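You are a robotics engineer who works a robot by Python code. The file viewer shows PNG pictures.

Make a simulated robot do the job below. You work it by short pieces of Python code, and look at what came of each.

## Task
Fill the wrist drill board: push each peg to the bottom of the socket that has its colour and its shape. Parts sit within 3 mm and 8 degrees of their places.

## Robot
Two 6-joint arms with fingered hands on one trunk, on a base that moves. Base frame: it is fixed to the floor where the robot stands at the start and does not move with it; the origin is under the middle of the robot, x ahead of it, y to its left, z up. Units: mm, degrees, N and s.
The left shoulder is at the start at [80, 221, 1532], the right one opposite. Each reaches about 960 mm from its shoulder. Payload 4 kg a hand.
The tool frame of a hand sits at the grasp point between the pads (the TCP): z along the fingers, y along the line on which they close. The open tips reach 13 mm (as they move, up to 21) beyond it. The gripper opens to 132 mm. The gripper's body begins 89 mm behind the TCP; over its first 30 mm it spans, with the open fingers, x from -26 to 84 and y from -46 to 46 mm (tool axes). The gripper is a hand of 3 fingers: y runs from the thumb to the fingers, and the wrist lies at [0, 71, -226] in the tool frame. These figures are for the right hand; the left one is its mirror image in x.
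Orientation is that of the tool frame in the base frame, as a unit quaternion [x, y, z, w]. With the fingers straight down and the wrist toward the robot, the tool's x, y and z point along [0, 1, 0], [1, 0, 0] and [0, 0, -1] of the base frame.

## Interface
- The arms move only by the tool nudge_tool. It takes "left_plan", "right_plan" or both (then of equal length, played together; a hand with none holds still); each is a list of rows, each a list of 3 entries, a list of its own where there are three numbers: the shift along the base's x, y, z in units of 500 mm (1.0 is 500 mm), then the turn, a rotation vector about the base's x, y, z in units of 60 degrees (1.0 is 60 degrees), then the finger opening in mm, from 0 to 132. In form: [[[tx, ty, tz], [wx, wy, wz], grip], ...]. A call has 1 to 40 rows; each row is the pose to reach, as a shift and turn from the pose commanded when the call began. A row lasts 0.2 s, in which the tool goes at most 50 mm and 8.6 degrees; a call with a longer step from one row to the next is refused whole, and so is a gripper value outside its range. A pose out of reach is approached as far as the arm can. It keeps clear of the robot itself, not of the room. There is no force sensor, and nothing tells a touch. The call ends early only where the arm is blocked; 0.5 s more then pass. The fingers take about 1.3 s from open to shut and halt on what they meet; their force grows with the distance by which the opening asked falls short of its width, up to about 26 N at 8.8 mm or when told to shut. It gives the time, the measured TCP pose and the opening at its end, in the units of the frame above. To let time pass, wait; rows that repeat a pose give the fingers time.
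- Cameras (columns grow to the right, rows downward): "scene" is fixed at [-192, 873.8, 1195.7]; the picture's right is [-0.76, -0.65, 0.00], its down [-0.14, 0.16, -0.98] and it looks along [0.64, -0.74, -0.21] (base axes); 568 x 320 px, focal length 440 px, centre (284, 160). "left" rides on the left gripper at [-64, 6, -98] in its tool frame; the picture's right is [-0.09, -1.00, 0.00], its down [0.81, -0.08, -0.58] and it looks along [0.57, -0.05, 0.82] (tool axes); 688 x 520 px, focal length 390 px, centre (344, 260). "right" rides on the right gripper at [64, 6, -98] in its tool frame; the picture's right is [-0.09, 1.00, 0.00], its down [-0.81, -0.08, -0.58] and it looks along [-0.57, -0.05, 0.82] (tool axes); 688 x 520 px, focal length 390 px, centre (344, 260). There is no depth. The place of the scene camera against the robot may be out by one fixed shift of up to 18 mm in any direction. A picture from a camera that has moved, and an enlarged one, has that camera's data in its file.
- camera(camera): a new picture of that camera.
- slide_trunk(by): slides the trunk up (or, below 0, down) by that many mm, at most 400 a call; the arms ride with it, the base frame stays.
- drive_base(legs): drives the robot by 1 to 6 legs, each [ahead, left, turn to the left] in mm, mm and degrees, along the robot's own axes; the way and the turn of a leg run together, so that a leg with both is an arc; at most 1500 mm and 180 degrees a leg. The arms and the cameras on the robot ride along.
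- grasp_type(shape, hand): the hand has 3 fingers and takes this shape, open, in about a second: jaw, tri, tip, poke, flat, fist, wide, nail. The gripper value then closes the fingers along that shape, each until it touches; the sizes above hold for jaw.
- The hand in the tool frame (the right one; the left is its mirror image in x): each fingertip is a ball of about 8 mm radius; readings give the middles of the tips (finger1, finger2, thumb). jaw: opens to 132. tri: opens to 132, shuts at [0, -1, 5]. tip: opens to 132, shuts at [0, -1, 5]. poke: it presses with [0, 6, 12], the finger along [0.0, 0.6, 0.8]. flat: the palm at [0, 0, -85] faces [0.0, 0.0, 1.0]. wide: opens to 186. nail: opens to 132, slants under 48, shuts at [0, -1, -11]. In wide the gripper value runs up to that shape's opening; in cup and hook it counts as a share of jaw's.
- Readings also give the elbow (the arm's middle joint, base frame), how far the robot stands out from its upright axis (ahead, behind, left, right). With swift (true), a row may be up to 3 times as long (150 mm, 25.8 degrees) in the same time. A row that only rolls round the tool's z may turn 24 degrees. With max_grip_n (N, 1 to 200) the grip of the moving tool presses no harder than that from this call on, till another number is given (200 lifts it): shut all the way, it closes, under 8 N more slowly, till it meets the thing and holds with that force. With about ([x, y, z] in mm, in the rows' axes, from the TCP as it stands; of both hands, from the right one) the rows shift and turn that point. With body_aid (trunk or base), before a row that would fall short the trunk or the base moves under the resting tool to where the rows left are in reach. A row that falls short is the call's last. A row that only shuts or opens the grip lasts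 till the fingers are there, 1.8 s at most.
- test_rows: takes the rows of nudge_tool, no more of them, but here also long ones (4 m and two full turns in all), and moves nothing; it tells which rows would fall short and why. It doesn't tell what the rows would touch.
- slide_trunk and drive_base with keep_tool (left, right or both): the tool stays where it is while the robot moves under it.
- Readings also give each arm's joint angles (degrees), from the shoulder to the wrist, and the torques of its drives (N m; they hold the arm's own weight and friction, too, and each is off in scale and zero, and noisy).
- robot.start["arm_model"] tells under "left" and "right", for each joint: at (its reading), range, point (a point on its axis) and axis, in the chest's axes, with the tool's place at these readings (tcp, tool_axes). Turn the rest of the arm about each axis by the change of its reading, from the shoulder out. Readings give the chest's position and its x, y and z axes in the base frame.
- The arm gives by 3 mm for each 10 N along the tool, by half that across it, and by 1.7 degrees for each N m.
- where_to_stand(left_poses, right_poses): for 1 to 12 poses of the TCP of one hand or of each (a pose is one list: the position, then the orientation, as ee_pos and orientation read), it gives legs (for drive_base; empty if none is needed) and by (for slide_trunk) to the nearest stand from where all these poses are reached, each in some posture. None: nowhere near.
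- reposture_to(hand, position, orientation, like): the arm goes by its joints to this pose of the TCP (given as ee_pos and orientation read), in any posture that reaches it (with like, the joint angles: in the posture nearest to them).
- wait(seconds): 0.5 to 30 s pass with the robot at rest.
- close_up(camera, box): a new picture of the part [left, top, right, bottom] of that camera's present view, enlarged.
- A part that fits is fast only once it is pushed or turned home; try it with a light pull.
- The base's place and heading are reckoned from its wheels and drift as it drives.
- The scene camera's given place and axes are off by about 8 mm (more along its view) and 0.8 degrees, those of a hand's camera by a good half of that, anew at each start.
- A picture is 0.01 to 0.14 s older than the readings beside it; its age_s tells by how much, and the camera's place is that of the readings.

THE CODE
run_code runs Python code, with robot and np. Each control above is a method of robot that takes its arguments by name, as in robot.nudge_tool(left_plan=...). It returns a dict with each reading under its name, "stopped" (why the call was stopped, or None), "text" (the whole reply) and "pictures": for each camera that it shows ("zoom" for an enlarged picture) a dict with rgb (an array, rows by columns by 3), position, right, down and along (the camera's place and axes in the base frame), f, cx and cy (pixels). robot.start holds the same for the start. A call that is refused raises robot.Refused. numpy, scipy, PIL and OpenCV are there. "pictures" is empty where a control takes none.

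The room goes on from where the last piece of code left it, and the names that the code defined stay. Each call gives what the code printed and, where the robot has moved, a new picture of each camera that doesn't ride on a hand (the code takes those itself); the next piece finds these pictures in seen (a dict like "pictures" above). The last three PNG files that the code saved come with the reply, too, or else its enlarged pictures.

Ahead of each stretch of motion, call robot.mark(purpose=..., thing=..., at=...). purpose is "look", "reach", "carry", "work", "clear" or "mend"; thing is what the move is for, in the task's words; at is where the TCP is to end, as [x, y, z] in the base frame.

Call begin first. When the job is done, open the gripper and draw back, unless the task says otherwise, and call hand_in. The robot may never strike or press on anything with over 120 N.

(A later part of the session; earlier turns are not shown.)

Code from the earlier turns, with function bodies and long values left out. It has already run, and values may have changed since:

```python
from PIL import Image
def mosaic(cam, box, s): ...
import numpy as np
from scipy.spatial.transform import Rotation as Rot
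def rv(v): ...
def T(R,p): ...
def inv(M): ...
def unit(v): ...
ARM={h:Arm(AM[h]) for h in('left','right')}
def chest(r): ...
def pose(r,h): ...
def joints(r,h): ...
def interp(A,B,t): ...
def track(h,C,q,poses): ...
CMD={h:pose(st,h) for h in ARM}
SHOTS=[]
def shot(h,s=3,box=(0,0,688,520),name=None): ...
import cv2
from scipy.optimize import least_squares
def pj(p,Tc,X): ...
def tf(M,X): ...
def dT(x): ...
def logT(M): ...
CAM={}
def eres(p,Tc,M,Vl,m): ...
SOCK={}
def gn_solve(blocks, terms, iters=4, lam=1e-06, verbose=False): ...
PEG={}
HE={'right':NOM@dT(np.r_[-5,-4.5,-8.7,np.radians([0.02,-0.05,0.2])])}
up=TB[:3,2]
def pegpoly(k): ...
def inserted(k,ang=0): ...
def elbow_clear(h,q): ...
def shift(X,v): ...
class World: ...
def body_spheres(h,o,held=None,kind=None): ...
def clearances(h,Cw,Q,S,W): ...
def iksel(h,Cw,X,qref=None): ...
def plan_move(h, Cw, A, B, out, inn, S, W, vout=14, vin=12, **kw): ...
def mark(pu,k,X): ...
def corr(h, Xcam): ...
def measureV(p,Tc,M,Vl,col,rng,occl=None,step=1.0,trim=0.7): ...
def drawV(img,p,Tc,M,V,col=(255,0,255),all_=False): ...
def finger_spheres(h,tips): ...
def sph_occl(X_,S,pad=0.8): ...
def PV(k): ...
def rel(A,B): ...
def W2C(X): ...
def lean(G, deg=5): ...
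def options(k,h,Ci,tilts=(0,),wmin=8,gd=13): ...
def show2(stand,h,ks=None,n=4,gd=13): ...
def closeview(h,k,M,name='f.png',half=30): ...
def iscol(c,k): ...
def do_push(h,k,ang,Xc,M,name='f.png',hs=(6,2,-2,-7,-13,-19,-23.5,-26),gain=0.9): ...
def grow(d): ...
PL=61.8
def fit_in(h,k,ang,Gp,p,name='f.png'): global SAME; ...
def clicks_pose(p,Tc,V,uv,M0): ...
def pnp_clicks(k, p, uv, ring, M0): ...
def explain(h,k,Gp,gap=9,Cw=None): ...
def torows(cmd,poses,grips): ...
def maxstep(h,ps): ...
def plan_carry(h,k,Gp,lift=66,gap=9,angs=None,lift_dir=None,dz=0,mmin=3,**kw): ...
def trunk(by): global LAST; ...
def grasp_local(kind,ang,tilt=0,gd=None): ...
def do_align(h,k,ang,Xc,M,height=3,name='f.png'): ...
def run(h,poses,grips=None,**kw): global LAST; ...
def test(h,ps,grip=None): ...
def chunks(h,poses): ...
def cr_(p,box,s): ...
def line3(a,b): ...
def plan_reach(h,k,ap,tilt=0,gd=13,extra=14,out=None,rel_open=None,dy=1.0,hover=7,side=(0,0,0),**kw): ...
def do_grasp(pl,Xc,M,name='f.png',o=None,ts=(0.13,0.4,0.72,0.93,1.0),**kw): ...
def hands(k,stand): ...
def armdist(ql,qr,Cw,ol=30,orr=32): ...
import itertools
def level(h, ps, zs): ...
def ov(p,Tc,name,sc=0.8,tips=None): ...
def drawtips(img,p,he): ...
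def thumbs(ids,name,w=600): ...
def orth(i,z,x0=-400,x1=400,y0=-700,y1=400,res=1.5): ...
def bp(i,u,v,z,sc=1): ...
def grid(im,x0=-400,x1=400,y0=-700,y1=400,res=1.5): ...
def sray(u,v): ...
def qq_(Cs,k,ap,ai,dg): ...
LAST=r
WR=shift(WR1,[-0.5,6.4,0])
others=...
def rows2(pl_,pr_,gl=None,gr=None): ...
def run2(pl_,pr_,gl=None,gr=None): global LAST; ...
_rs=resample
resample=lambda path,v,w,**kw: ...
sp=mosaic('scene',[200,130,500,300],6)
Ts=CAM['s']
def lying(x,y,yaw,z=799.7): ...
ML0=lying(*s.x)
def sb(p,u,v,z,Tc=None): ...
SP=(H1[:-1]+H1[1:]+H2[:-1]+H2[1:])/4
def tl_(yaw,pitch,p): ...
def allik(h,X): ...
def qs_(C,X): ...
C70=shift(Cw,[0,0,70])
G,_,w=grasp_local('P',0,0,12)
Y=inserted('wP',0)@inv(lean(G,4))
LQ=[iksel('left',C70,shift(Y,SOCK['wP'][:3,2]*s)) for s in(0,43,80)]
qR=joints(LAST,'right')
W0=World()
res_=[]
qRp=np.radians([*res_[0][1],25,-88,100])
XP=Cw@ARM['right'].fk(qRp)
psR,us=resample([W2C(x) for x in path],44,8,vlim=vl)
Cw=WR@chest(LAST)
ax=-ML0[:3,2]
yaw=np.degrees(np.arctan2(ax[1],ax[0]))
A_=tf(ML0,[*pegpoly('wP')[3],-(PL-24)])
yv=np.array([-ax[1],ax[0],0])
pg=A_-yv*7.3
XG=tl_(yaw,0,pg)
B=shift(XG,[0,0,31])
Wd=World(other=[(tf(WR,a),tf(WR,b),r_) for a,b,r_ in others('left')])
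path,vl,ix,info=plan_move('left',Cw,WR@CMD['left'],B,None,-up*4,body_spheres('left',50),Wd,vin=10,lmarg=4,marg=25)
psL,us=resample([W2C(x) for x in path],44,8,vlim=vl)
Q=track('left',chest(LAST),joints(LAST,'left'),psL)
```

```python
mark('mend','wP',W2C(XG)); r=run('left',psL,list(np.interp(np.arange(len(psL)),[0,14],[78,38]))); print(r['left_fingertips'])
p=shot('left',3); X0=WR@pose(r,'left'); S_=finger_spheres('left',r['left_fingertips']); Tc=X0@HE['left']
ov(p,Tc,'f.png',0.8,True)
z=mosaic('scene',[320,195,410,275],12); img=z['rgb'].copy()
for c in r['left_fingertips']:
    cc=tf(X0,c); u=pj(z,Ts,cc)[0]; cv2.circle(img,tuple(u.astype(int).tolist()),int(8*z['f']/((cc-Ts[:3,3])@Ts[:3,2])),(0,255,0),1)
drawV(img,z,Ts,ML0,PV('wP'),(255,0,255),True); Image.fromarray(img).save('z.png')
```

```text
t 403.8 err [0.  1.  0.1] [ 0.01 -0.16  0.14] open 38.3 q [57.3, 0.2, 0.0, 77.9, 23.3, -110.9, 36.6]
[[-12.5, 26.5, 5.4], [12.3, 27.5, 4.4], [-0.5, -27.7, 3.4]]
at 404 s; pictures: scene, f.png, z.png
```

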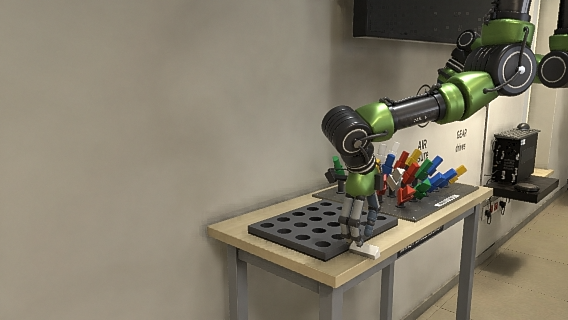

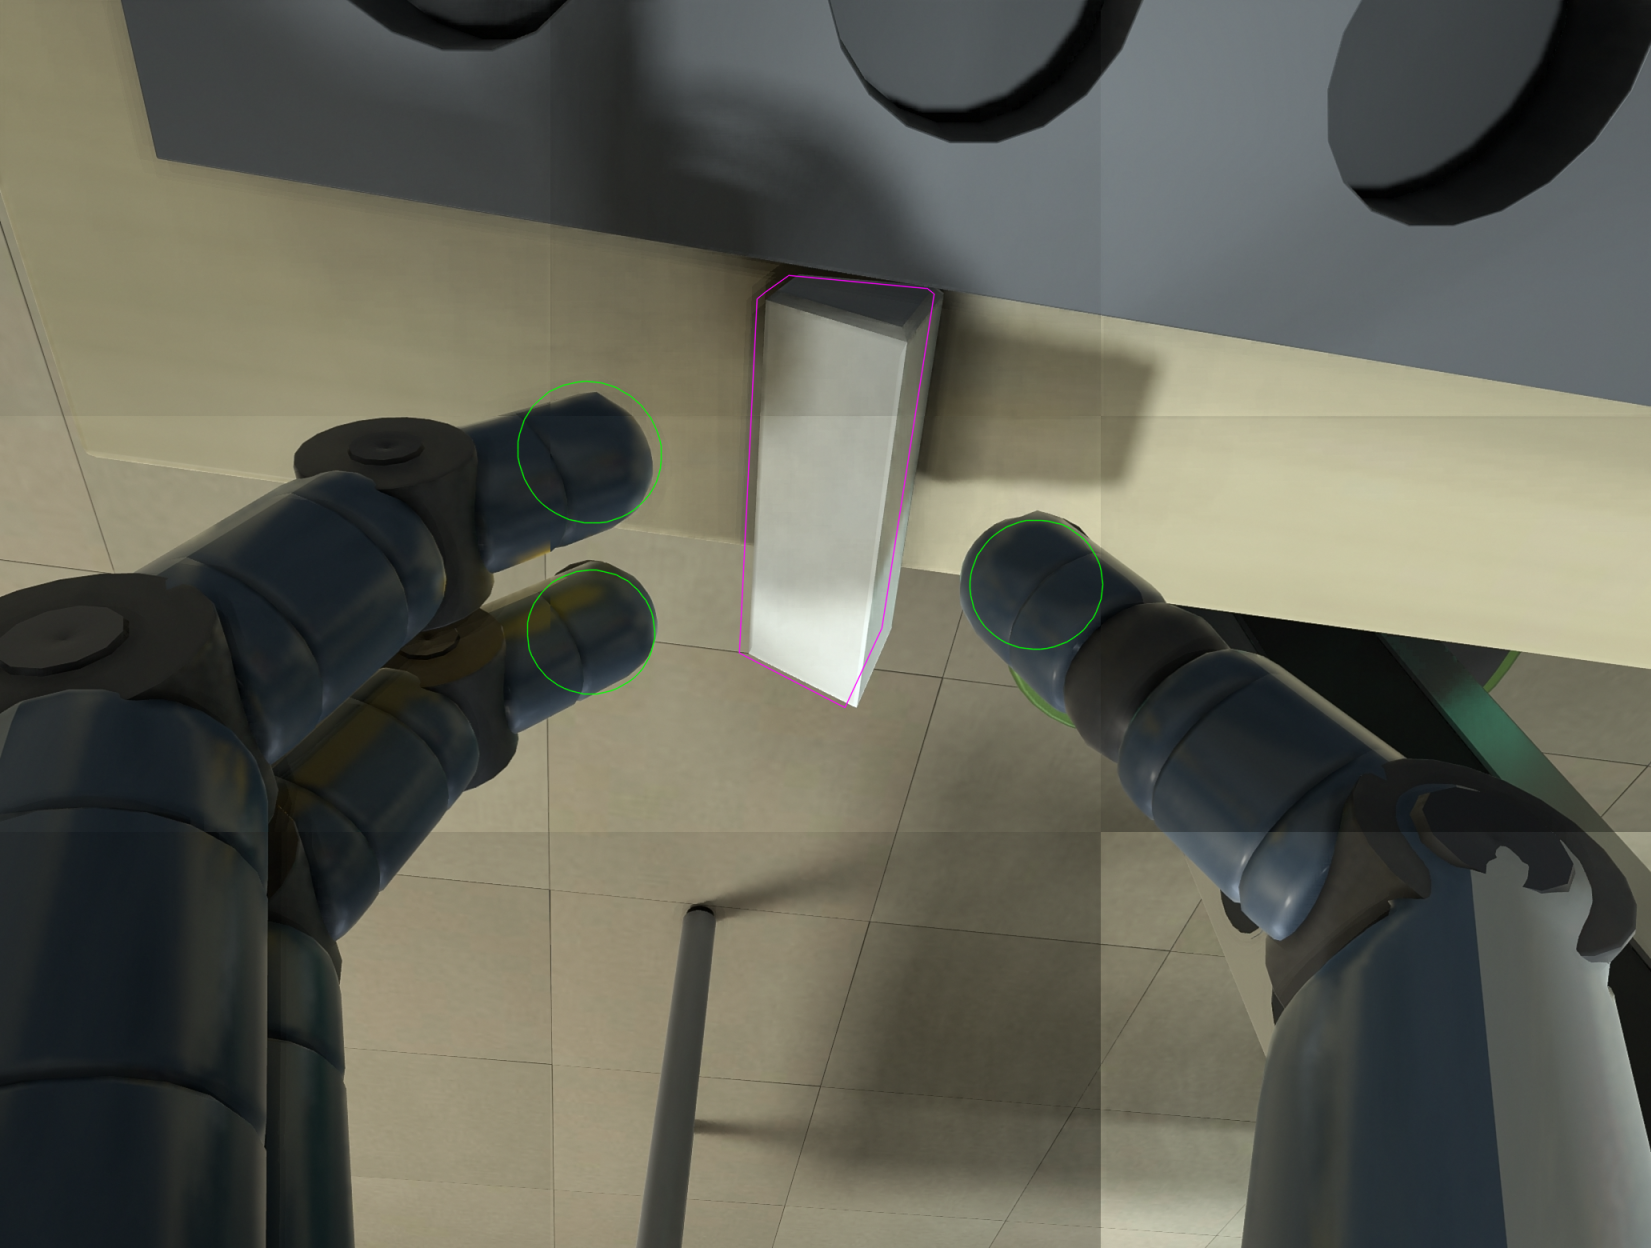

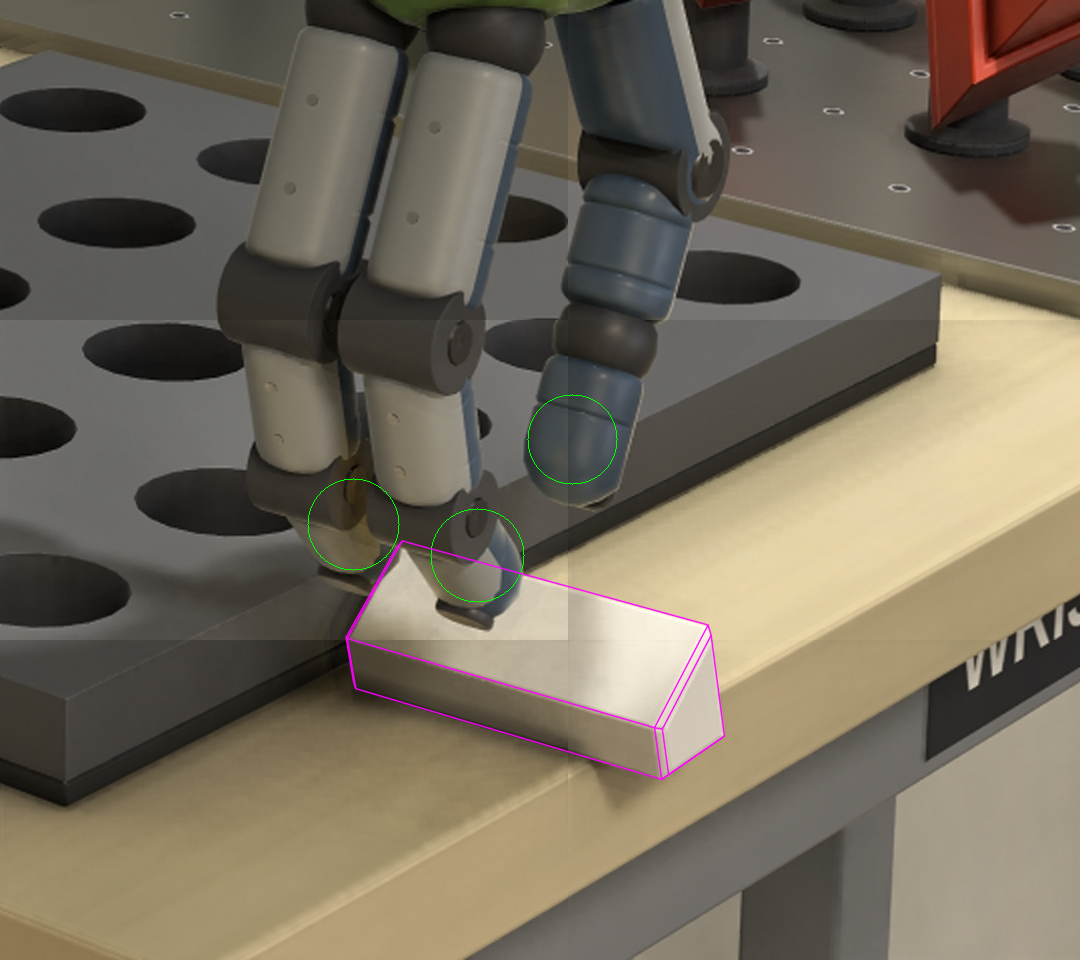

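```python
V=PV('wP'); so=sph_occl(X0,S_)
def fit_any(M,views,V,rngs=(2.5,1.5,0.8,0.4,0.3),sig=(5,5,5,5,5,5),occ=None):
    M0=M.copy(); sg=np.r_[sig[:3],np.radians(sig[3:])]; Cn=T(np.eye(3),[0,0,-31])
    for rg in rngs:
        terms=[(['m'],lambda M:logT(inv(M0@Cn)@M@Cn)/sg*0.15,None)]
        for p_,Tc_ in views:
            s=p_['f']/np.linalg.norm(tf(M,[0,0,-31])-Tc_[:3,3]); m=measureV(p_,Tc_,M,V,None,max(rg*s,2.0),occ,step=0.8)
            if m: terms.append((['m'],lambda M,p_=p_,Tc_=Tc_,m=m,s=s:eres(p_,Tc_,M,V,m)/s,max(rg*0.25,0.08)))
        b,sd=gn_solve({'m':M},terms,5); M=b['m']
    R=[np.abs(t[1](M)) for t in terms[1:]]; print('n',[len(r_) for r_ in R],'inl',[int((r_<0.15).sum()) for r_ in R],'sd',(sd['m'][:3]*.15).round(2),np.degrees(sd['m'][3:]*.15).round(2)); return M
Mh=fit_any(shift(ML0,[0,-1.4,0]),[(p,Tc)],V,rngs=(1.0,0.6,0.4,0.3),occ=so)
c=[0,0,-31]; print('peg seen by hand camera minus model',(tf(Mh,c)-tf(ML0,c)).round(2),np.degrees(Rot.from_matrix(Mh[:3,:3]@ML0[:3,:3].T).as_rotvec()).round(2)); print(tf(Mh,V[4:12]).round(1))
img=p['rgb'].copy(); drawV(img,p,Tc,Mh,V,(255,0,255),True); Image.fromarray(img[280:940,800:1300]).resize((1000,1320)).save('f.png')
print('rack corner by hand cam',sb(p,157/.8,158/.8,820,Tc),'table corner',sb(p,88/.8,455/.8,799.7,Tc),'edge',sb(p,930/.8,571/.8,799.7,Tc),'rack front',sb(p,1400/.8,365/.8,820,Tc))
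```

```text
n [217] inl [206] sd [0.09 0.03 0.08] [0.09 0.29 0.19]
peg seen by hand camera minus model [ 0.75 -1.43  1.23] [ 0.6  -0.91  0.47]
[[233.8  95.2 800.3]
 [233.2 102.2 823.4]
 [232.6 120.3 811.1]
 [232.9 117.1 800.5]
 [293.8  97.7 801.3]
 [293.1 104.7 824.4]
 [292.5 122.8 812. ]
 [292.8 119.6 801.5]]
rack corner by hand cam [302.  193.3 820. ] table corner [250.7 228.9 799.7] edge [246.   90.4 799.7] rack front [296.9  40.  820. ]
at 404 s; pictures: f.png
```

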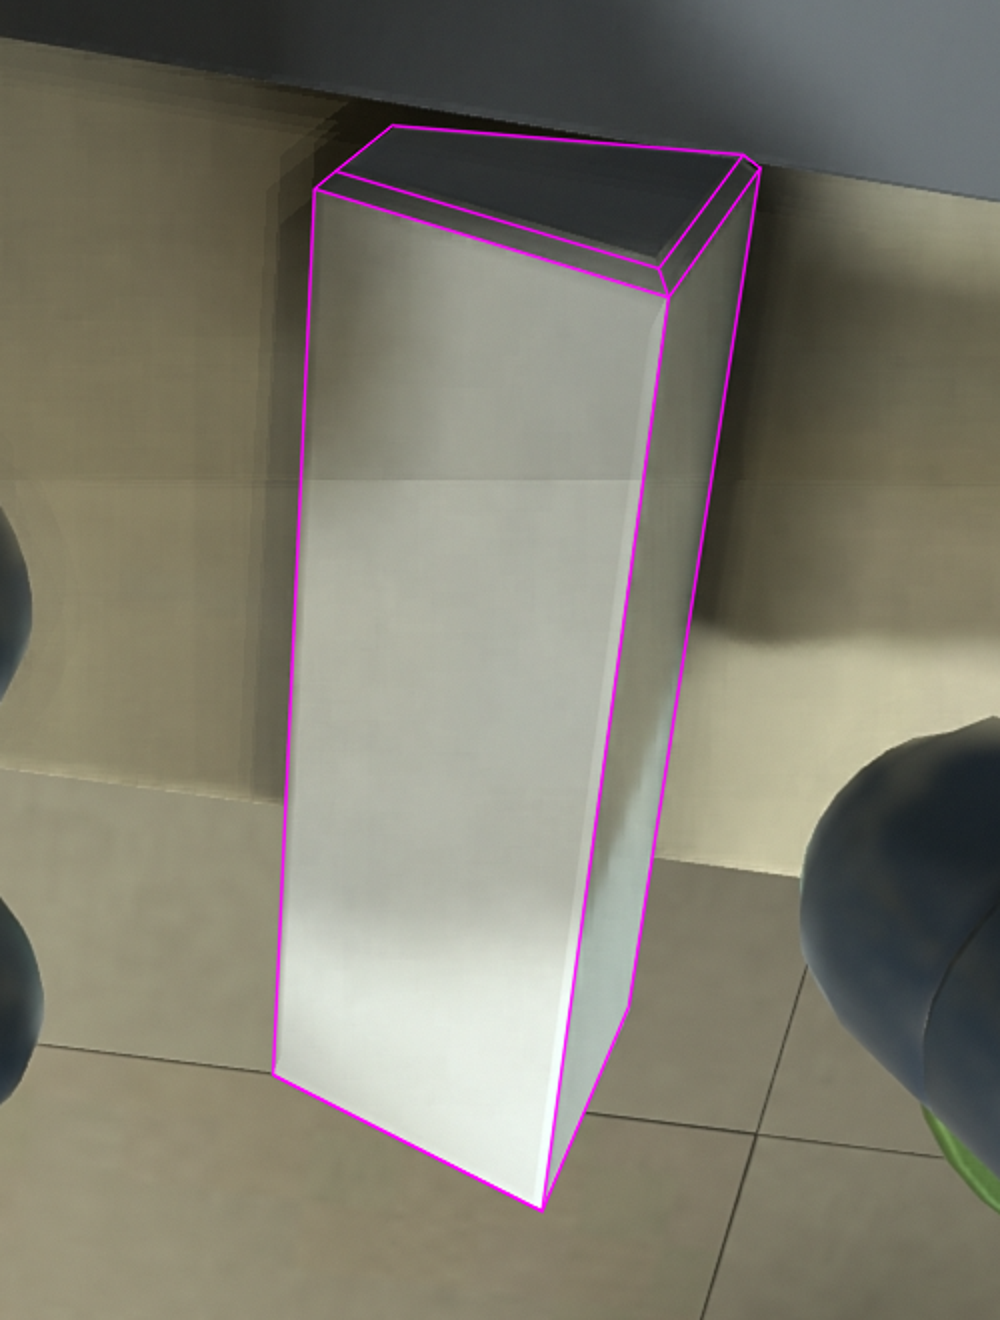

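```python
ax=-Mh[:3,2]; yaw=np.degrees(np.arctan2(ax[1],ax[0])); A_=tf(Mh,[*pegpoly('wP')[3],-(PL-24.5)]); yv=unit([-ax[1],ax[0],0])
pg=A_-yv*7.5; pg[2]=815.3; XG=tl_(yaw,0,pg); Xg=corr('left',W2C(X0))(W2C(XG)); dz=CMD['left'][2,3]-Xg[2,3]; print(pg.round(1),round(yaw,2),round(dz,1))
mark('mend','wP',Xg); r=run('left',[shift(Xg,[0,0,dz*(1-t)]) for t in(0.12,0.38,0.65,0.84,0.95,1.0)]); print(r['left_fingertips'],(WR@pose(r,'left'))[:3,3].round(1))
def two(name='f.png',box=(335,225,395,270),Mp=None):
    global p,X0,S_,Tc,z
    p=shot('left',3); X0=WR@pose(LAST,'left'); S_=finger_spheres('left',LAST['left_fingertips']); Tc=X0@HE['left']; img=p['rgb'].copy()
    z=mosaic('scene',list(box),16); i2=z['rgb'].copy()
    if Mp is not None: drawV(img,p,Tc,Mp,V,(255,0,255),False)
    a=cv2.resize(img[180:1180,520:1520],(i2.shape[0],i2.shape[0]),interpolation=cv2.INTER_AREA); Image.fromarray(np.hstack([a,i2])).save(name)
two(Mp=Mh)
```

```text
[269.6 111.1 815.3] 2.44 29.5
t 405.5 err [ 0.2  0.5 -0.2] [0.13 0.03 0.16] open 38.3 q [56.9, 1.8, 0.0, 71.0, 22.7, -105.7, 35.2]
[[-12.5, 26.5, 5.4], [12.3, 27.5, 4.4], [-0.5, -27.7, 3.4]] [269.7 110.6 815. ]
at 406 s; pictures: scene, f.png
```

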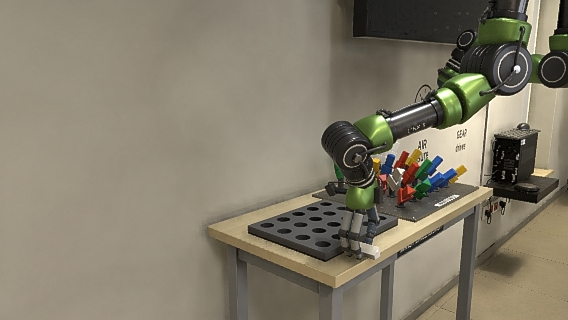

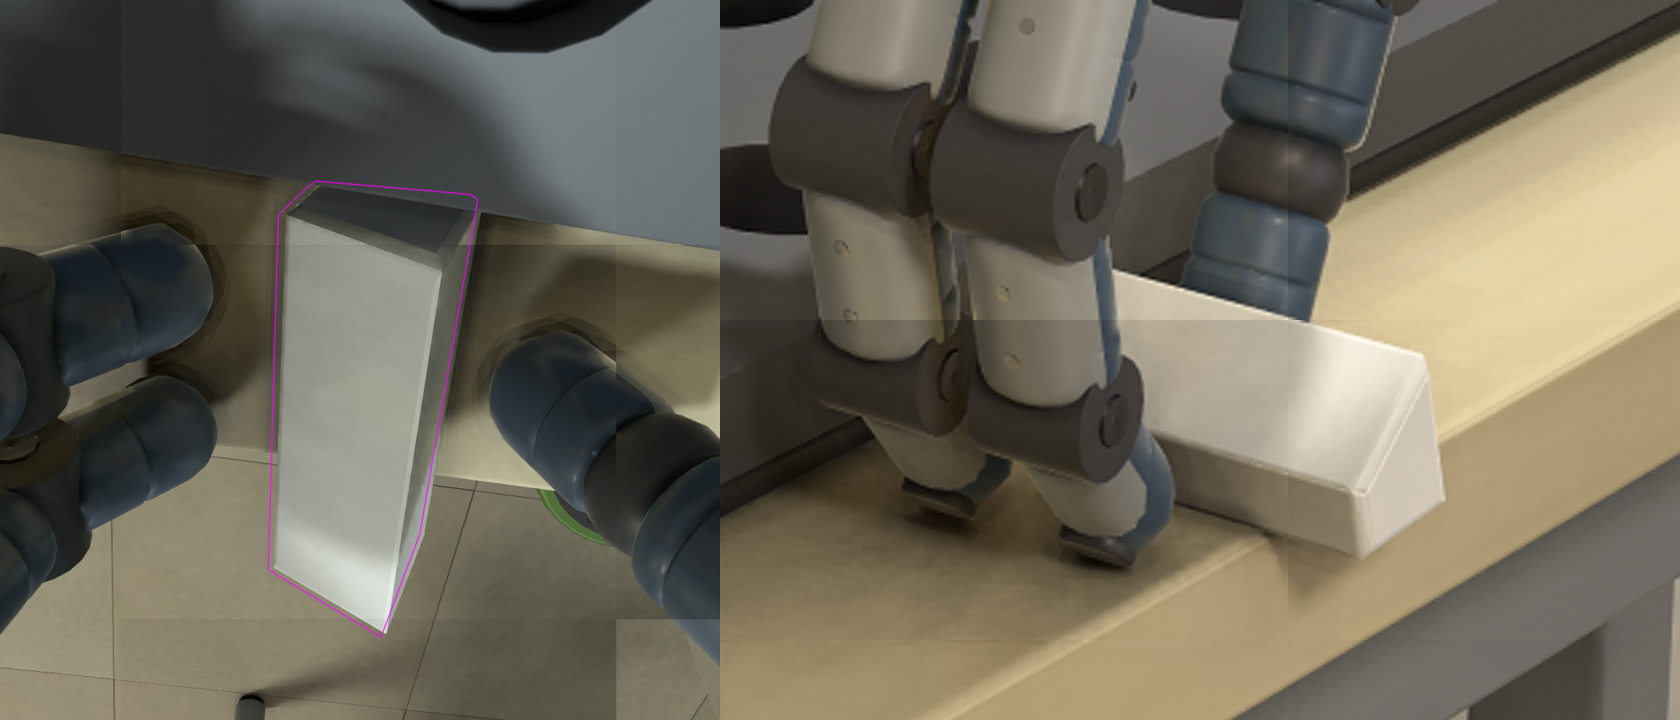

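```python
Mh2=fit_any(shift(Mh,[-0.3,-0.6,-0.8]),[(p,Tc)],V,rngs=(0.8,0.6,0.4,0.3),occ=sph_occl(X0,S_))
print(tf(inv(X0),tf(Mh2,V[4:12])).round(1))
img=p['rgb'].copy(); drawV(img,p,Tc,Mh2,V,(255,0,255),True); Image.fromarray(img[330:1130,800:1300]).resize((750,1200)).save('f.png')
```

```text
n [216] inl [190] sd [0.09 0.04 0.1 ] [0.08 0.24 0.2 ]
[[ 37.1 -14.9  15.9]
 [ 37.7  -7.8  -7.1]
 [ 37.4  10.3   5.3]
 [ 37.1   7.   15.8]
 [-22.9 -14.8  14.5]
 [-22.3  -7.7  -8.6]
 [-22.6  10.4   3.8]
 [-22.9   7.1  14.3]]
at 406 s; pictures: f.png
```

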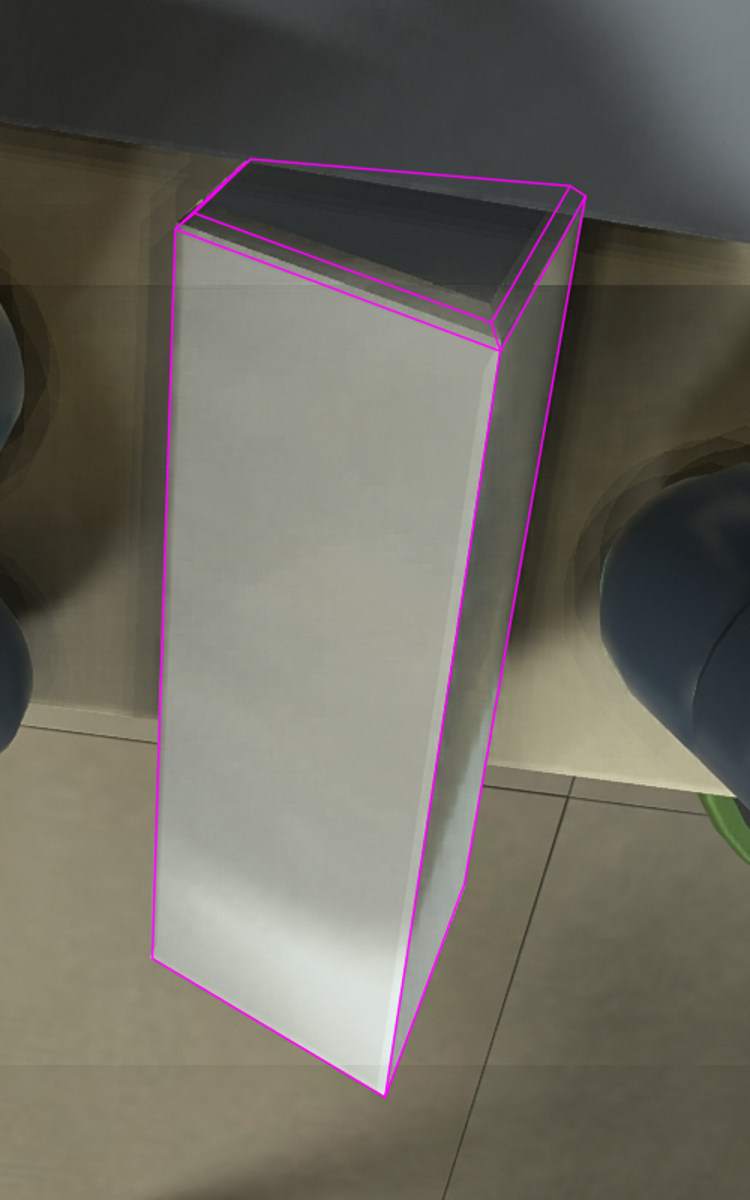

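```python
Xg=shift(CMD['left'],[0,-0.5,-1.9]); mark('mend','wP',Xg); r=run('left',[Xg,Xg],[38,0],max_grip_n=10); print(r['left_fingertips'])
two(Mp=None)
```

```text
t 406.6 err [-0.3 -0.3  0.4] [-0.21 -0.09  0.16] open 21.9 q [56.8, 1.7, 0.0, 70.8, 22.9, -105.8, 35.3]
[[-11.5, 17.6, 5.1], [11.9, 18.3, 5.1], [0.3, -22.6, 4.1]]
at 407 s; pictures: scene, f.png
```

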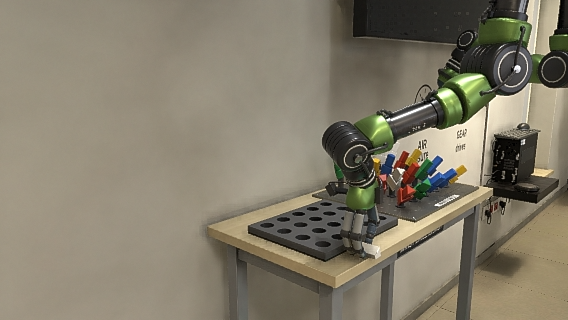

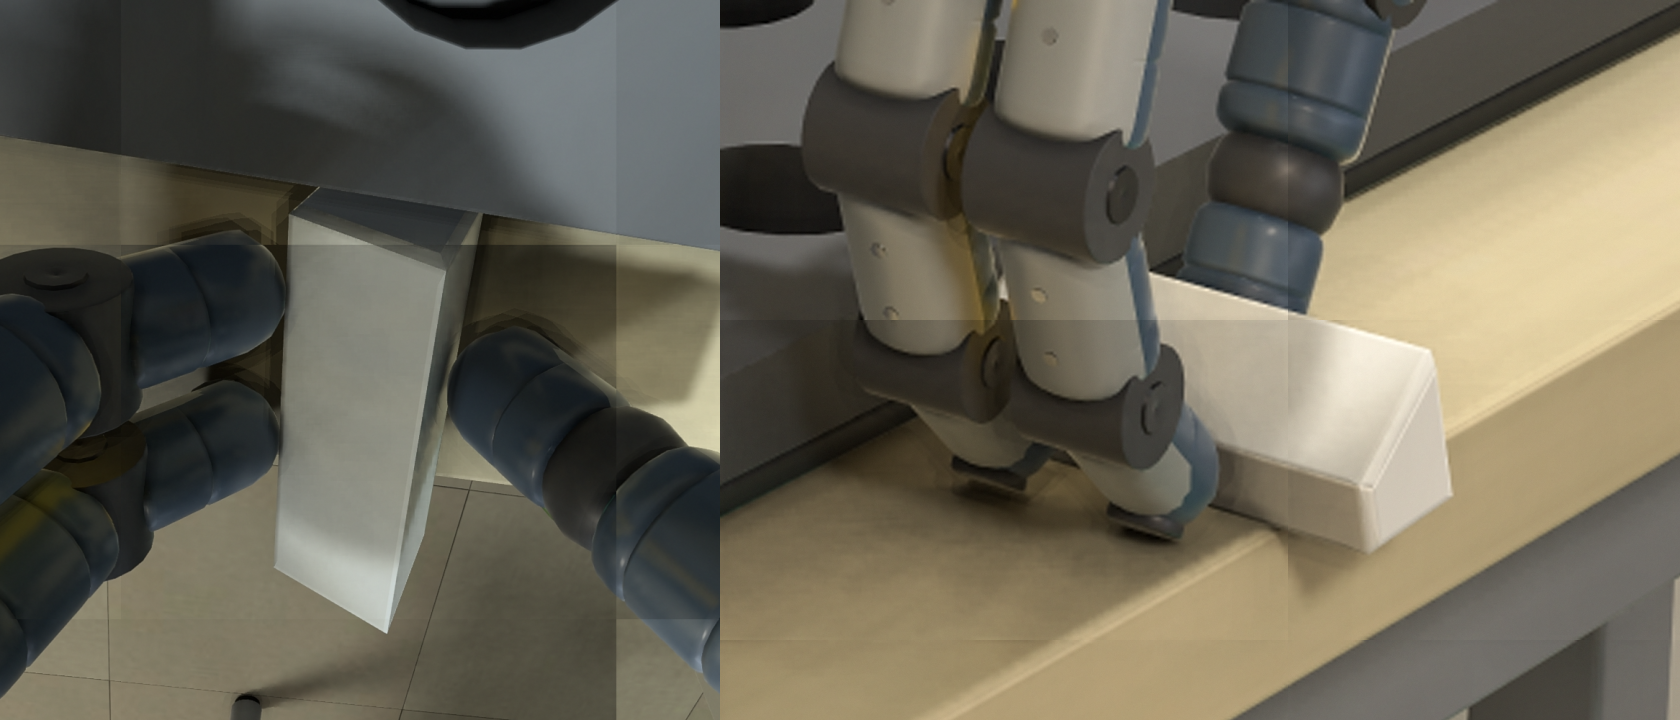

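```python
r=robot.wait(seconds=0.6); LAST=r; print(r['clock'],r['left_opening'],r['left_fingertips'],r['left_joint torques'])
two(Mp=None)
```

```text
407.2 20.0 [[-12.4, 14.8, 4.7], [11.1, 15.2, 4.9], [-0.3, -20.0, 4.1]] [-0.15, 8.62, -0.58, 6.19, -0.24, 0.52, 0.16]
at 407 s; pictures: scene, f.png
```

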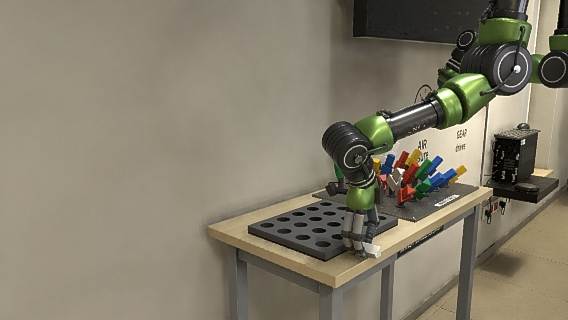

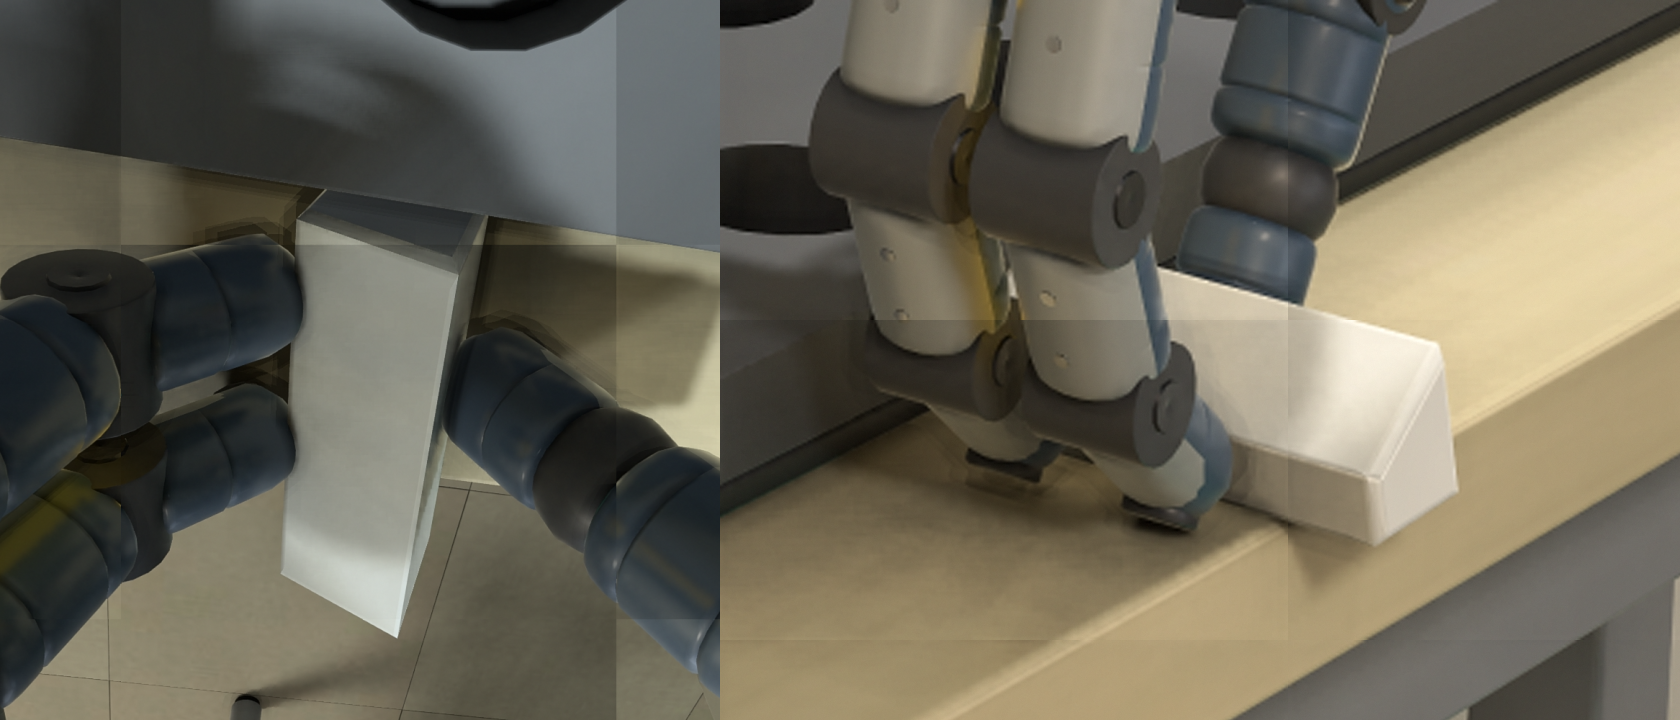

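```python
Cn=T(np.eye(3),[0,0,-31]); best=None
M3=fit_any(shift(Mh2,[0,-0.8,0.8])@Cn@T(rv([0,0,np.radians(-4)]),[0,0,0])@inv(Cn),[(p,Tc)],V,rngs=(1.5,0.8,0.6,0.4,0.3),occ=sph_occl(X0,S_)); G3=inv(X0)@M3; print(tf(G3,V[4:12]).round(1))
A=CMD['left']; mark('mend','wP',shift(A,[0,0,28])); r=run('left',[shift(A,[-0.04*s,0,s]) for s in(3,9,17,24,28)]); print(r['left_fingertips'])
two(box=(335,212,395,257),Mp=WR@pose(r,'left')@G3)
M4=fit_any(X0@G3,[(p,Tc)],V,rngs=(1.5,0.8,0.6,0.4,0.3),occ=sph_occl(X0,S_)); G4=inv(X0)@M4; print(tf(G4,V[4:12]).round(1))
```

```text
n [131] inl [94] sd [0.14 0.04 0.13] [0.1  0.51 0.25]
[[ 40.  -14.5  18.9]
 [ 39.4  -9.8  -4.8]
 [ 39.6   9.4   5.7]
 [ 39.9   7.3  16.5]
 [-20.  -14.7  20.4]
 [-20.6 -10.   -3.2]
 [-20.4   9.2   7.3]
 [-20.1   7.1  18.1]]
t 408.6 err [-0.1  0.5 -0.9] [0.36 0.04 0.16] open 19.5 q [56.9, -0.1, 0.0, 77.6, 23.2, -110.0, 37.1]
[[-12.4, 14.8, 4.7], [11.1, 15.2, 4.9], [-0.6, -19.4, 4.0]]
n [120] inl [88] sd [0.11 0.05 0.13] [0.12 0.56 0.24]
[[ 38.7 -14.   17.4]
 [ 37.7  -9.   -6.2]
 [ 37.6  10.    4.5]
 [ 38.1   7.8  15.3]
 [-21.3 -15.5  19.4]
 [-22.2 -10.5  -4.2]
 [-22.3   8.6   6.6]
 [-21.9   6.3  17.3]]
at 409 s; pictures: scene, f.png
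```

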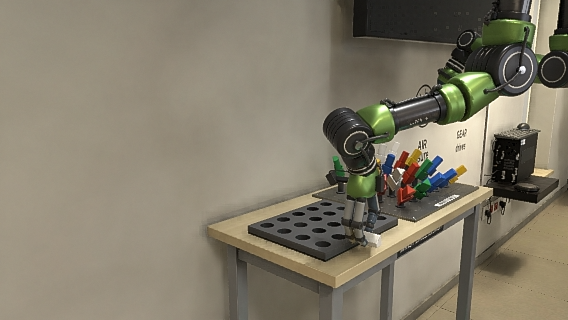

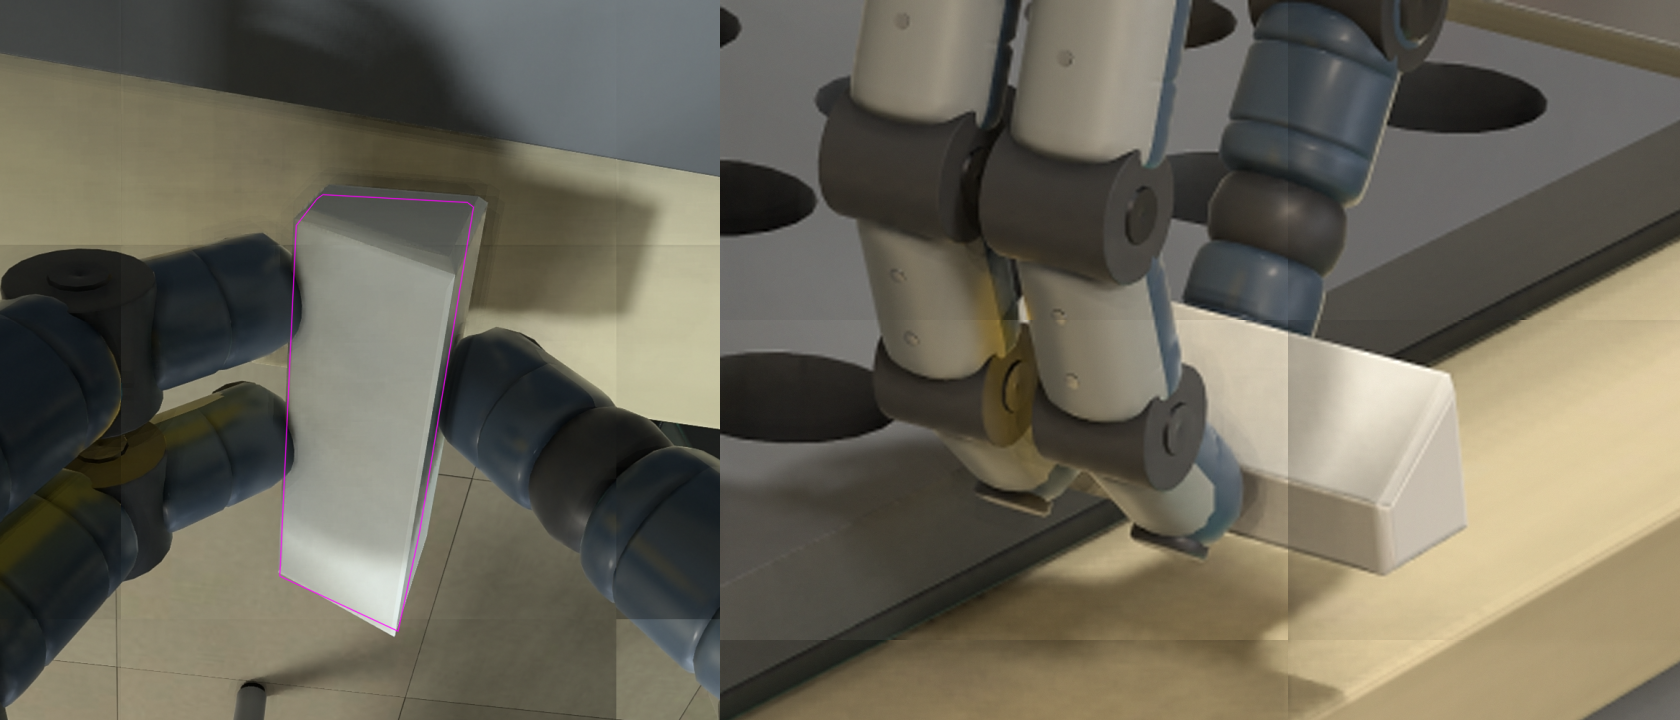

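```python
P2=pegpoly('wP'); f_=1000/720
def vtx(c,end): return np.array([*P2[dict(B=0,C=1,D=2,A=3)[c]],-0.9 if end=='n' else -PL+0.9])
uvh=np.array([(295,219),(487,203),(455,275),(280,575),(396,636)])*f_+[520,180]; Vh=np.array([vtx(*s) for s in('Df','Bf','Cf','Dn','Cn')])
uvs=np.array([(1376,506),(1383,575),(1448,373),(1465,527)])-[720,0]; Vs=np.array([vtx(*s) for s in('Dn','An','Cn','Bn')])
M0=X0@G4
s=least_squares(lambda a:np.r_[(pj(p,Tc,tf(M0@dT(a[:6]),Vh))-uvh).ravel(),(pj(z,Ts,tf(M0@dT(a[:6]),Vs))+a[6:]-uvs).ravel(),a[6:]*0.1],np.zeros(8)); print(s.fun.round(1),s.x[6:].round(1))
M5=fit_any(M0@dT(s.x[:6]),[(p,Tc)],V,rngs=(0.5,0.4,0.3),occ=sph_occl(X0,S_)); G5=inv(X0)@M5; print(tf(inv(X0)@M0@dT(s.x[:6]),V[4:12]).round(1),tf(G5,V[4:12]).round(1))
img=p['rgb'].copy(); drawV(img,p,Tc,M5,V,(255,0,255),True); Image.fromarray(img[330:1130,800:1300]).resize((750,1200)).save('f.png')
print('tips in peg frame',tf(inv(G5),np.array(LAST['left_fingertips'])).round(1))
```

```text
[ 0.2  0.6  0.7  0.2 -0.7 -0.8  0.7 -2.2 -0.7  2.   0.5 -2.4  0.9  0.7
  0.3 -0.4 -1.6  2.1 -1.2  0.6] [-12.1   5.5]
n [168] inl [155] sd [0.08 0.03 0.08] [0.07 0.32 0.17]
[[ 37.5 -15.6  15.7]
 [ 37.6  -9.2  -7.6]
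 [ 37.6   9.2   4.3]
 [ 37.5   6.3  15. ]
 [-22.5 -15.6  15.4]
 [-22.4  -9.2  -7.9]
 [-22.4   9.2   4. ]
 [-22.5   6.3  14.6]] [[ 37.6 -15.3  15.5]
 [ 37.3  -9.   -7.8]
 [ 37.3   9.5   4.1]
 [ 37.4   6.6  14.7]
 [-22.4 -15.8  16.3]
 [-22.7  -9.5  -7. ]
 [-22.7   8.9   4.8]
 [-22.6   6.1  15.5]]
tips in peg frame [[  7.   16.  -50.5]
 [  6.6  16.3 -27. ]
 [ -1.5 -17.2 -39. ]]
at 409 s; pictures: f.png
```

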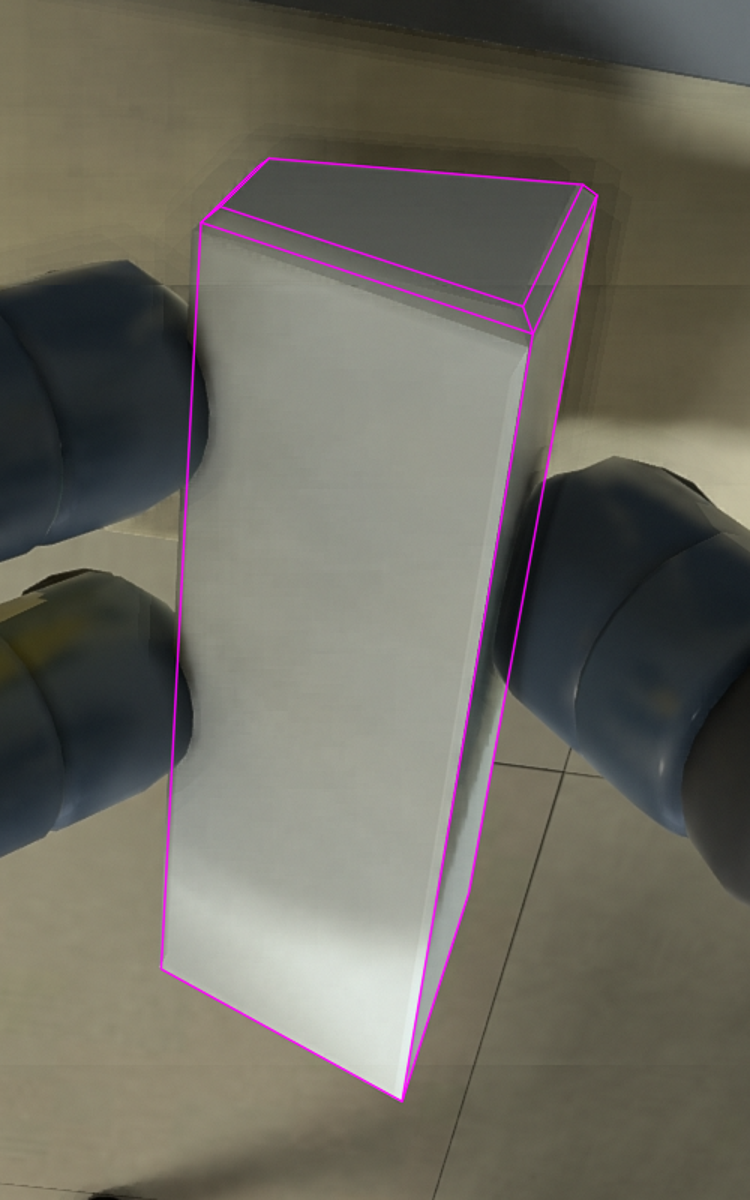

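```python
Mc=interp(M0@dT(s.x[:6]),M5,0.5); FL=T(rv([0,np.pi,0]),[0,0,-PL]); Gs=inv(X0)@Mc@FL; print(Gs.round(2))
# rack top height from two registered pictures and the scene
def ray_(p_,Tc_,u,v): d=Tc_[:3,:3]@np.array([(u-p_['cx'])/p_['f'],(v-p_['cy'])/p_['f'],1]); return Tc_[:3,3],unit(d)
def tri_(R_):
    A_=sum(np.eye(3)-np.outer(d,d) for o,d in R_); b=sum((np.eye(3)-np.outer(d,d))@o for o,d in R_); X=np.linalg.solve(A_,b); return X.round(1),[round(float(np.linalg.norm(np.cross(X-o,d))),2) for o,d in R_]
print('back-right top corner',tri_([ray_(SHOTS[73],CAM[73],815/.6,800/.6),ray_(SHOTS[85],CAM[85],497/.6,173/.6),ray_(SHOTS[69],CAM[69],153/.6,306/.6),ray_(SHOTS[93],CAM[93],650/.7,292/.7)]))
print('back-left top corner',tri_([ray_(SHOTS[73],CAM[73],292/.6,159/.6),ray_(sp,Ts,286,574)]))
Cw=WR@chest(LAST); Gv,_,wv=grasp_local('P',0,0,12); print('V width',wv)
for i in(1,2,3):
    for py in(0,10,20,30,40):
        Mu=T(rv([0,0,np.radians(py)]),[SP[i][0],SP[i][1],820+PL]); Xp=Mu@inv(Gs)
        print(i,py,'tool yaw',round(np.degrees(np.arctan2(Xp[1,2],Xp[0,2]))),qs_(Cw,Xp),qs_(Cw,shift(Xp,[0,0,15])),'regrip',qs_(Cw,Mu@Gv),qs_(Cw,shift(Mu@Gv,[0,0,50])))
```

```text
[[  0.    -0.    -1.   -23.42]
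 [ -0.26   0.96  -0.    -2.45]
 [  0.96   0.26   0.     6.97]
 [  0.     0.     0.     1.  ]]
back-right top corner (array([ 525.9, -104. ,  819.5]), [0.32, 0.5, 0.4, 0.09])
back-left top corner (array([535.4, 185.2, 818.9]), [0.13, 0.13])
V width 17.29999999999962
1 0 tool yaw 15 None [76, 4, 29, 81, -96, -58] regrip [42, 4, 78, 30, -109, 51] [42, 3, 88, 32, -116, 55]
1 10 tool yaw 25 [72, 2, 25, 93, -89, -63] [72, -4, 38, 92, -89, -56] regrip [43, 3, 79, 33, -104, 59] [43, 1, 90, 35, -111, 64]
1 20 tool yaw 35 [64, -5, 33, 109, -80, -63] [64, -9, 43, 108, -78, -58] regrip [44, 1, 81, 36, -99, 66] [44, 0, 91, 37, -106, 72]
1 30 tool yaw 45 [47, -8, 36, 134, -69, -70] [47, -12, 46, 133, -66, -66] regrip [45, -1, 83, 38, -94, 74] [45, -2, 93, 39, -100, 79]
1 40 tool yaw 55 None None regrip [45, -3, 85, 40, -88, 81] [45, -4, 95, 40, -94, 87]
2 0 tool yaw 15 [72, -1, 29, 84, -94, -62] [72, -6, 41, 84, -94, -56] regrip [36, -2, 84, 33, -106, 57] [36, -3, 94, 34, -113, 62]
2 10 tool yaw 25 [65, -7, 36, 99, -85, -62] [65, -12, 45, 98, -85, -57] regrip [37, -3, 86, 36, -101, 64] [37, -5, 96, 37, -108, 69]
2 20 tool yaw 35 [49, -11, 39, 123, -74, -67] [49, -15, 48, 122, -71, -63] regrip [38, -5, 88, 38, -96, 72] [38, -6, 97, 39, -102, 77]
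2 30 tool yaw 45 [21, -12, 40, 163, -64, -82] [21, -16, 48, 162, -59, -80] regrip [38, -7, 90, 39, -90, 79] [38, -8, 99, 40, -96, 84]
2 40 tool yaw 55 [-4, -10, 38, -158, -64, -100] [-4, -14, 47, -157, -59, -102] regrip [38, -9, 91, 40, -83, 87] [38, -10, 101, 40, -90, 92]
3 0 tool yaw 15 [64, -9, 37, 91, -90, -62] [64, -13, 47, 91, -90, -57] regrip [28, -7, 89, 35, -102, 63] [28, -8, 99, 37, -109, 68]
3 10 tool yaw 25 [48, -13, 40, 115, -78, -66] [48, -17, 49, 114, -76, -61] regrip [29, -8, 91, 38, -97, 71] [29, -9, 100, 38, -103, 76]
3 20 tool yaw 35 [12, -15, 41, 162, -65, -82] [12, -19, 49, 161, -61, -80] regrip [30, -10, 93, 39, -91, 78] [30, -11, 102, 40, -97, 83]
3 30 tool yaw 45 [-20, -13, 40, -152, -66, -102] [-20, -16, 48, -151, -62, -105] regrip [30, -12, 94, 40, -84, 85] [30, -13, 104, 40, -91, 91]
3 40 tool yaw 55 [-33, -8, 36, -128, -72, -112] [-33, -12, 46, -127, -69, -116] regrip [30, -14, 96, 40, -77, 93] [30, -15, 105, 39, -84, 98]
at 409 s; pictures: none, as the robot has not moved
```

```python
ZR=819.5; MU=T(rv([0,0,np.radians(3)]),[SP[3][0],SP[3][1],ZR+PL]); Xp=MU@inv(Gs); B=shift(Xp,[0,0,7])
Sh=np.vstack([body_spheres('left',22)]+[np.r_[tf(Gs,[0,0,-z_]),15.0] for z_ in(10,25,40,52)])
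Wd=World(skip=('wP',),other=[(tf(WR,a),tf(WR,b),r_) for a,b,r_ in others('left')])
path,vl,ix,info=plan_move('left',Cw,WR@CMD['left'],B,None,-up*6,Sh,Wd,vin=8,marg=16,lmarg=4)
psL,us=_rs([W2C(x) for x in path],25,6.5,vlim=vl); psL[-1]=W2C(B); print(len(psL),test('left',psL))
Q=track('left',chest(LAST),joints(LAST,'left'),psL); cl=clearances('left',Cw,Q,Sh,Wd)
for X,q,d,c in zip(psL,Q,cl[0],cl[3]): print((WR@X)[:3,3].round(),'peg low',tf(WR@X@Gs,V)[:,2].min().round(),np.degrees(q).round(),round(d),round(c))
```

```text
{'near': 2, 'near_mid': 16, 'wall': 284, 'far': 170, 'col': 37, 'lim': 5, 'q6': -85, 'len': 180, 'zmax': 882, 'cost': 291}
17 every row is in reach calls 1 steps 13.4 6.5 turn 92.0
[270. 105. 844.] peg low 827.0 [  57.   -2.   80.   25. -109.   36.] 4 136
[274.  98. 850.] peg low 830.0 [  59.   -5.   84.   28. -108.   34.] 11 117
[279.  88. 858.] peg low 834.0 [  61.   -8.   88.   32. -106.   30.] 18 95
[284.  78. 865.] peg low 836.0 [  62.  -12.   91.   35. -103.   26.] 22 77
[289.  68. 869.] peg low 837.0 [  64.  -15.   93.   39. -100.   21.] 22 62
[295.  57. 872.] peg low 837.0 [ 66. -18.  93.  43. -97.  15.] 18 51
[301.  47. 874.] peg low 837.0 [ 68. -20.  93.  48. -95.   9.] 16 44
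[307.  36. 877.] peg low 838.0 [ 70. -22.  91.  52. -92.   3.] 16 40
[313.  26. 878.] peg low 838.0 [ 71. -23.  89.  57. -90.  -4.] 16 39
[320.  15. 879.] peg low 838.0 [ 72. -24.  85.  62. -89. -12.] 16 39
[326.   4. 881.] peg low 839.0 [ 72. -24.  81.  68. -87. -20.] 17 39
[333.  -6. 882.] peg low 840.0 [ 71. -23.  76.  74. -86. -28.] 17 38
[339. -17. 882.] peg low 841.0 [ 69. -22.  69.  81. -85. -36.] 18 37
[344. -27. 881.] peg low 841.0 [ 65. -19.  60.  89. -85. -46.] 17 42
[347. -35. 875.] peg low 836.0 [ 62. -15.  49.  96. -86. -56.] 11 58
[347. -36. 868.] peg low 830.0 [ 61. -13.  45.  96. -86. -59.] 5 68
[347. -36. 865.] peg low 826.0 [ 61. -13.  43.  96. -87. -60.] 1 72
at 409 s; pictures: scene
```

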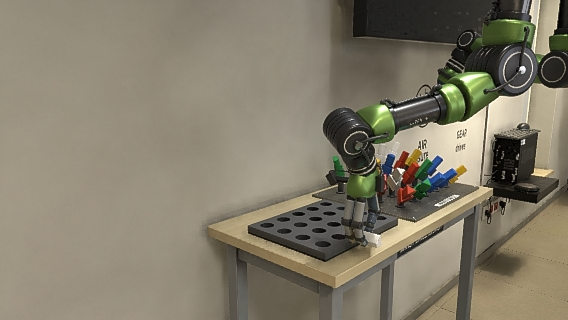

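```python
mark('mend','wP',W2C(Xp)); r=run('left',psL); print(r['left_fingertips'])
def two(name='f.png',Mp=None,half=45):
    global p,X0,S_,Tc,z
    p=shot('left',3); X0=WR@pose(LAST,'left'); S_=finger_spheres('left',LAST['left_fingertips']); Tc=X0@HE['left']; img=p['rgb'].copy()
    c=pj(dict(f=sp['f']/6,cx=sp['cx']/6+200,cy=sp['cy']/6+130),Ts,tf(Mp,[0,0,-31]))[0].round()
    z=mosaic('scene',[c[0]-28,c[1]-28,c[0]+28,c[1]+28],16); i2=z['rgb'].copy()
    drawV(img,p,Tc,Mp,V,(255,0,255),False); drawV(i2,z,Ts,Mp,V,(255,0,255),False)
    a=cv2.resize(img[180:1180,520:1520],(i2.shape[0],i2.shape[0]),interpolation=cv2.INTER_AREA); Image.fromarray(np.hstack([a,i2])).save(name)
two(Mp=WR@pose(r,'left')@Gs); ov(p,Tc,'g.png',0.6)
```

```text
t 412.5 err [-0.2  0.2  0.2] [-0.14  0.19  0.08] open 19.4 q [63.2, -12.9, 0.0, 43.4, 94.8, -87.5, -59.4]
[[-12.4, 14.8, 4.7], [11.1, 15.2, 4.9], [-0.6, -19.4, 4.0]]
at 412 s; pictures: scene, f.png, g.png
```

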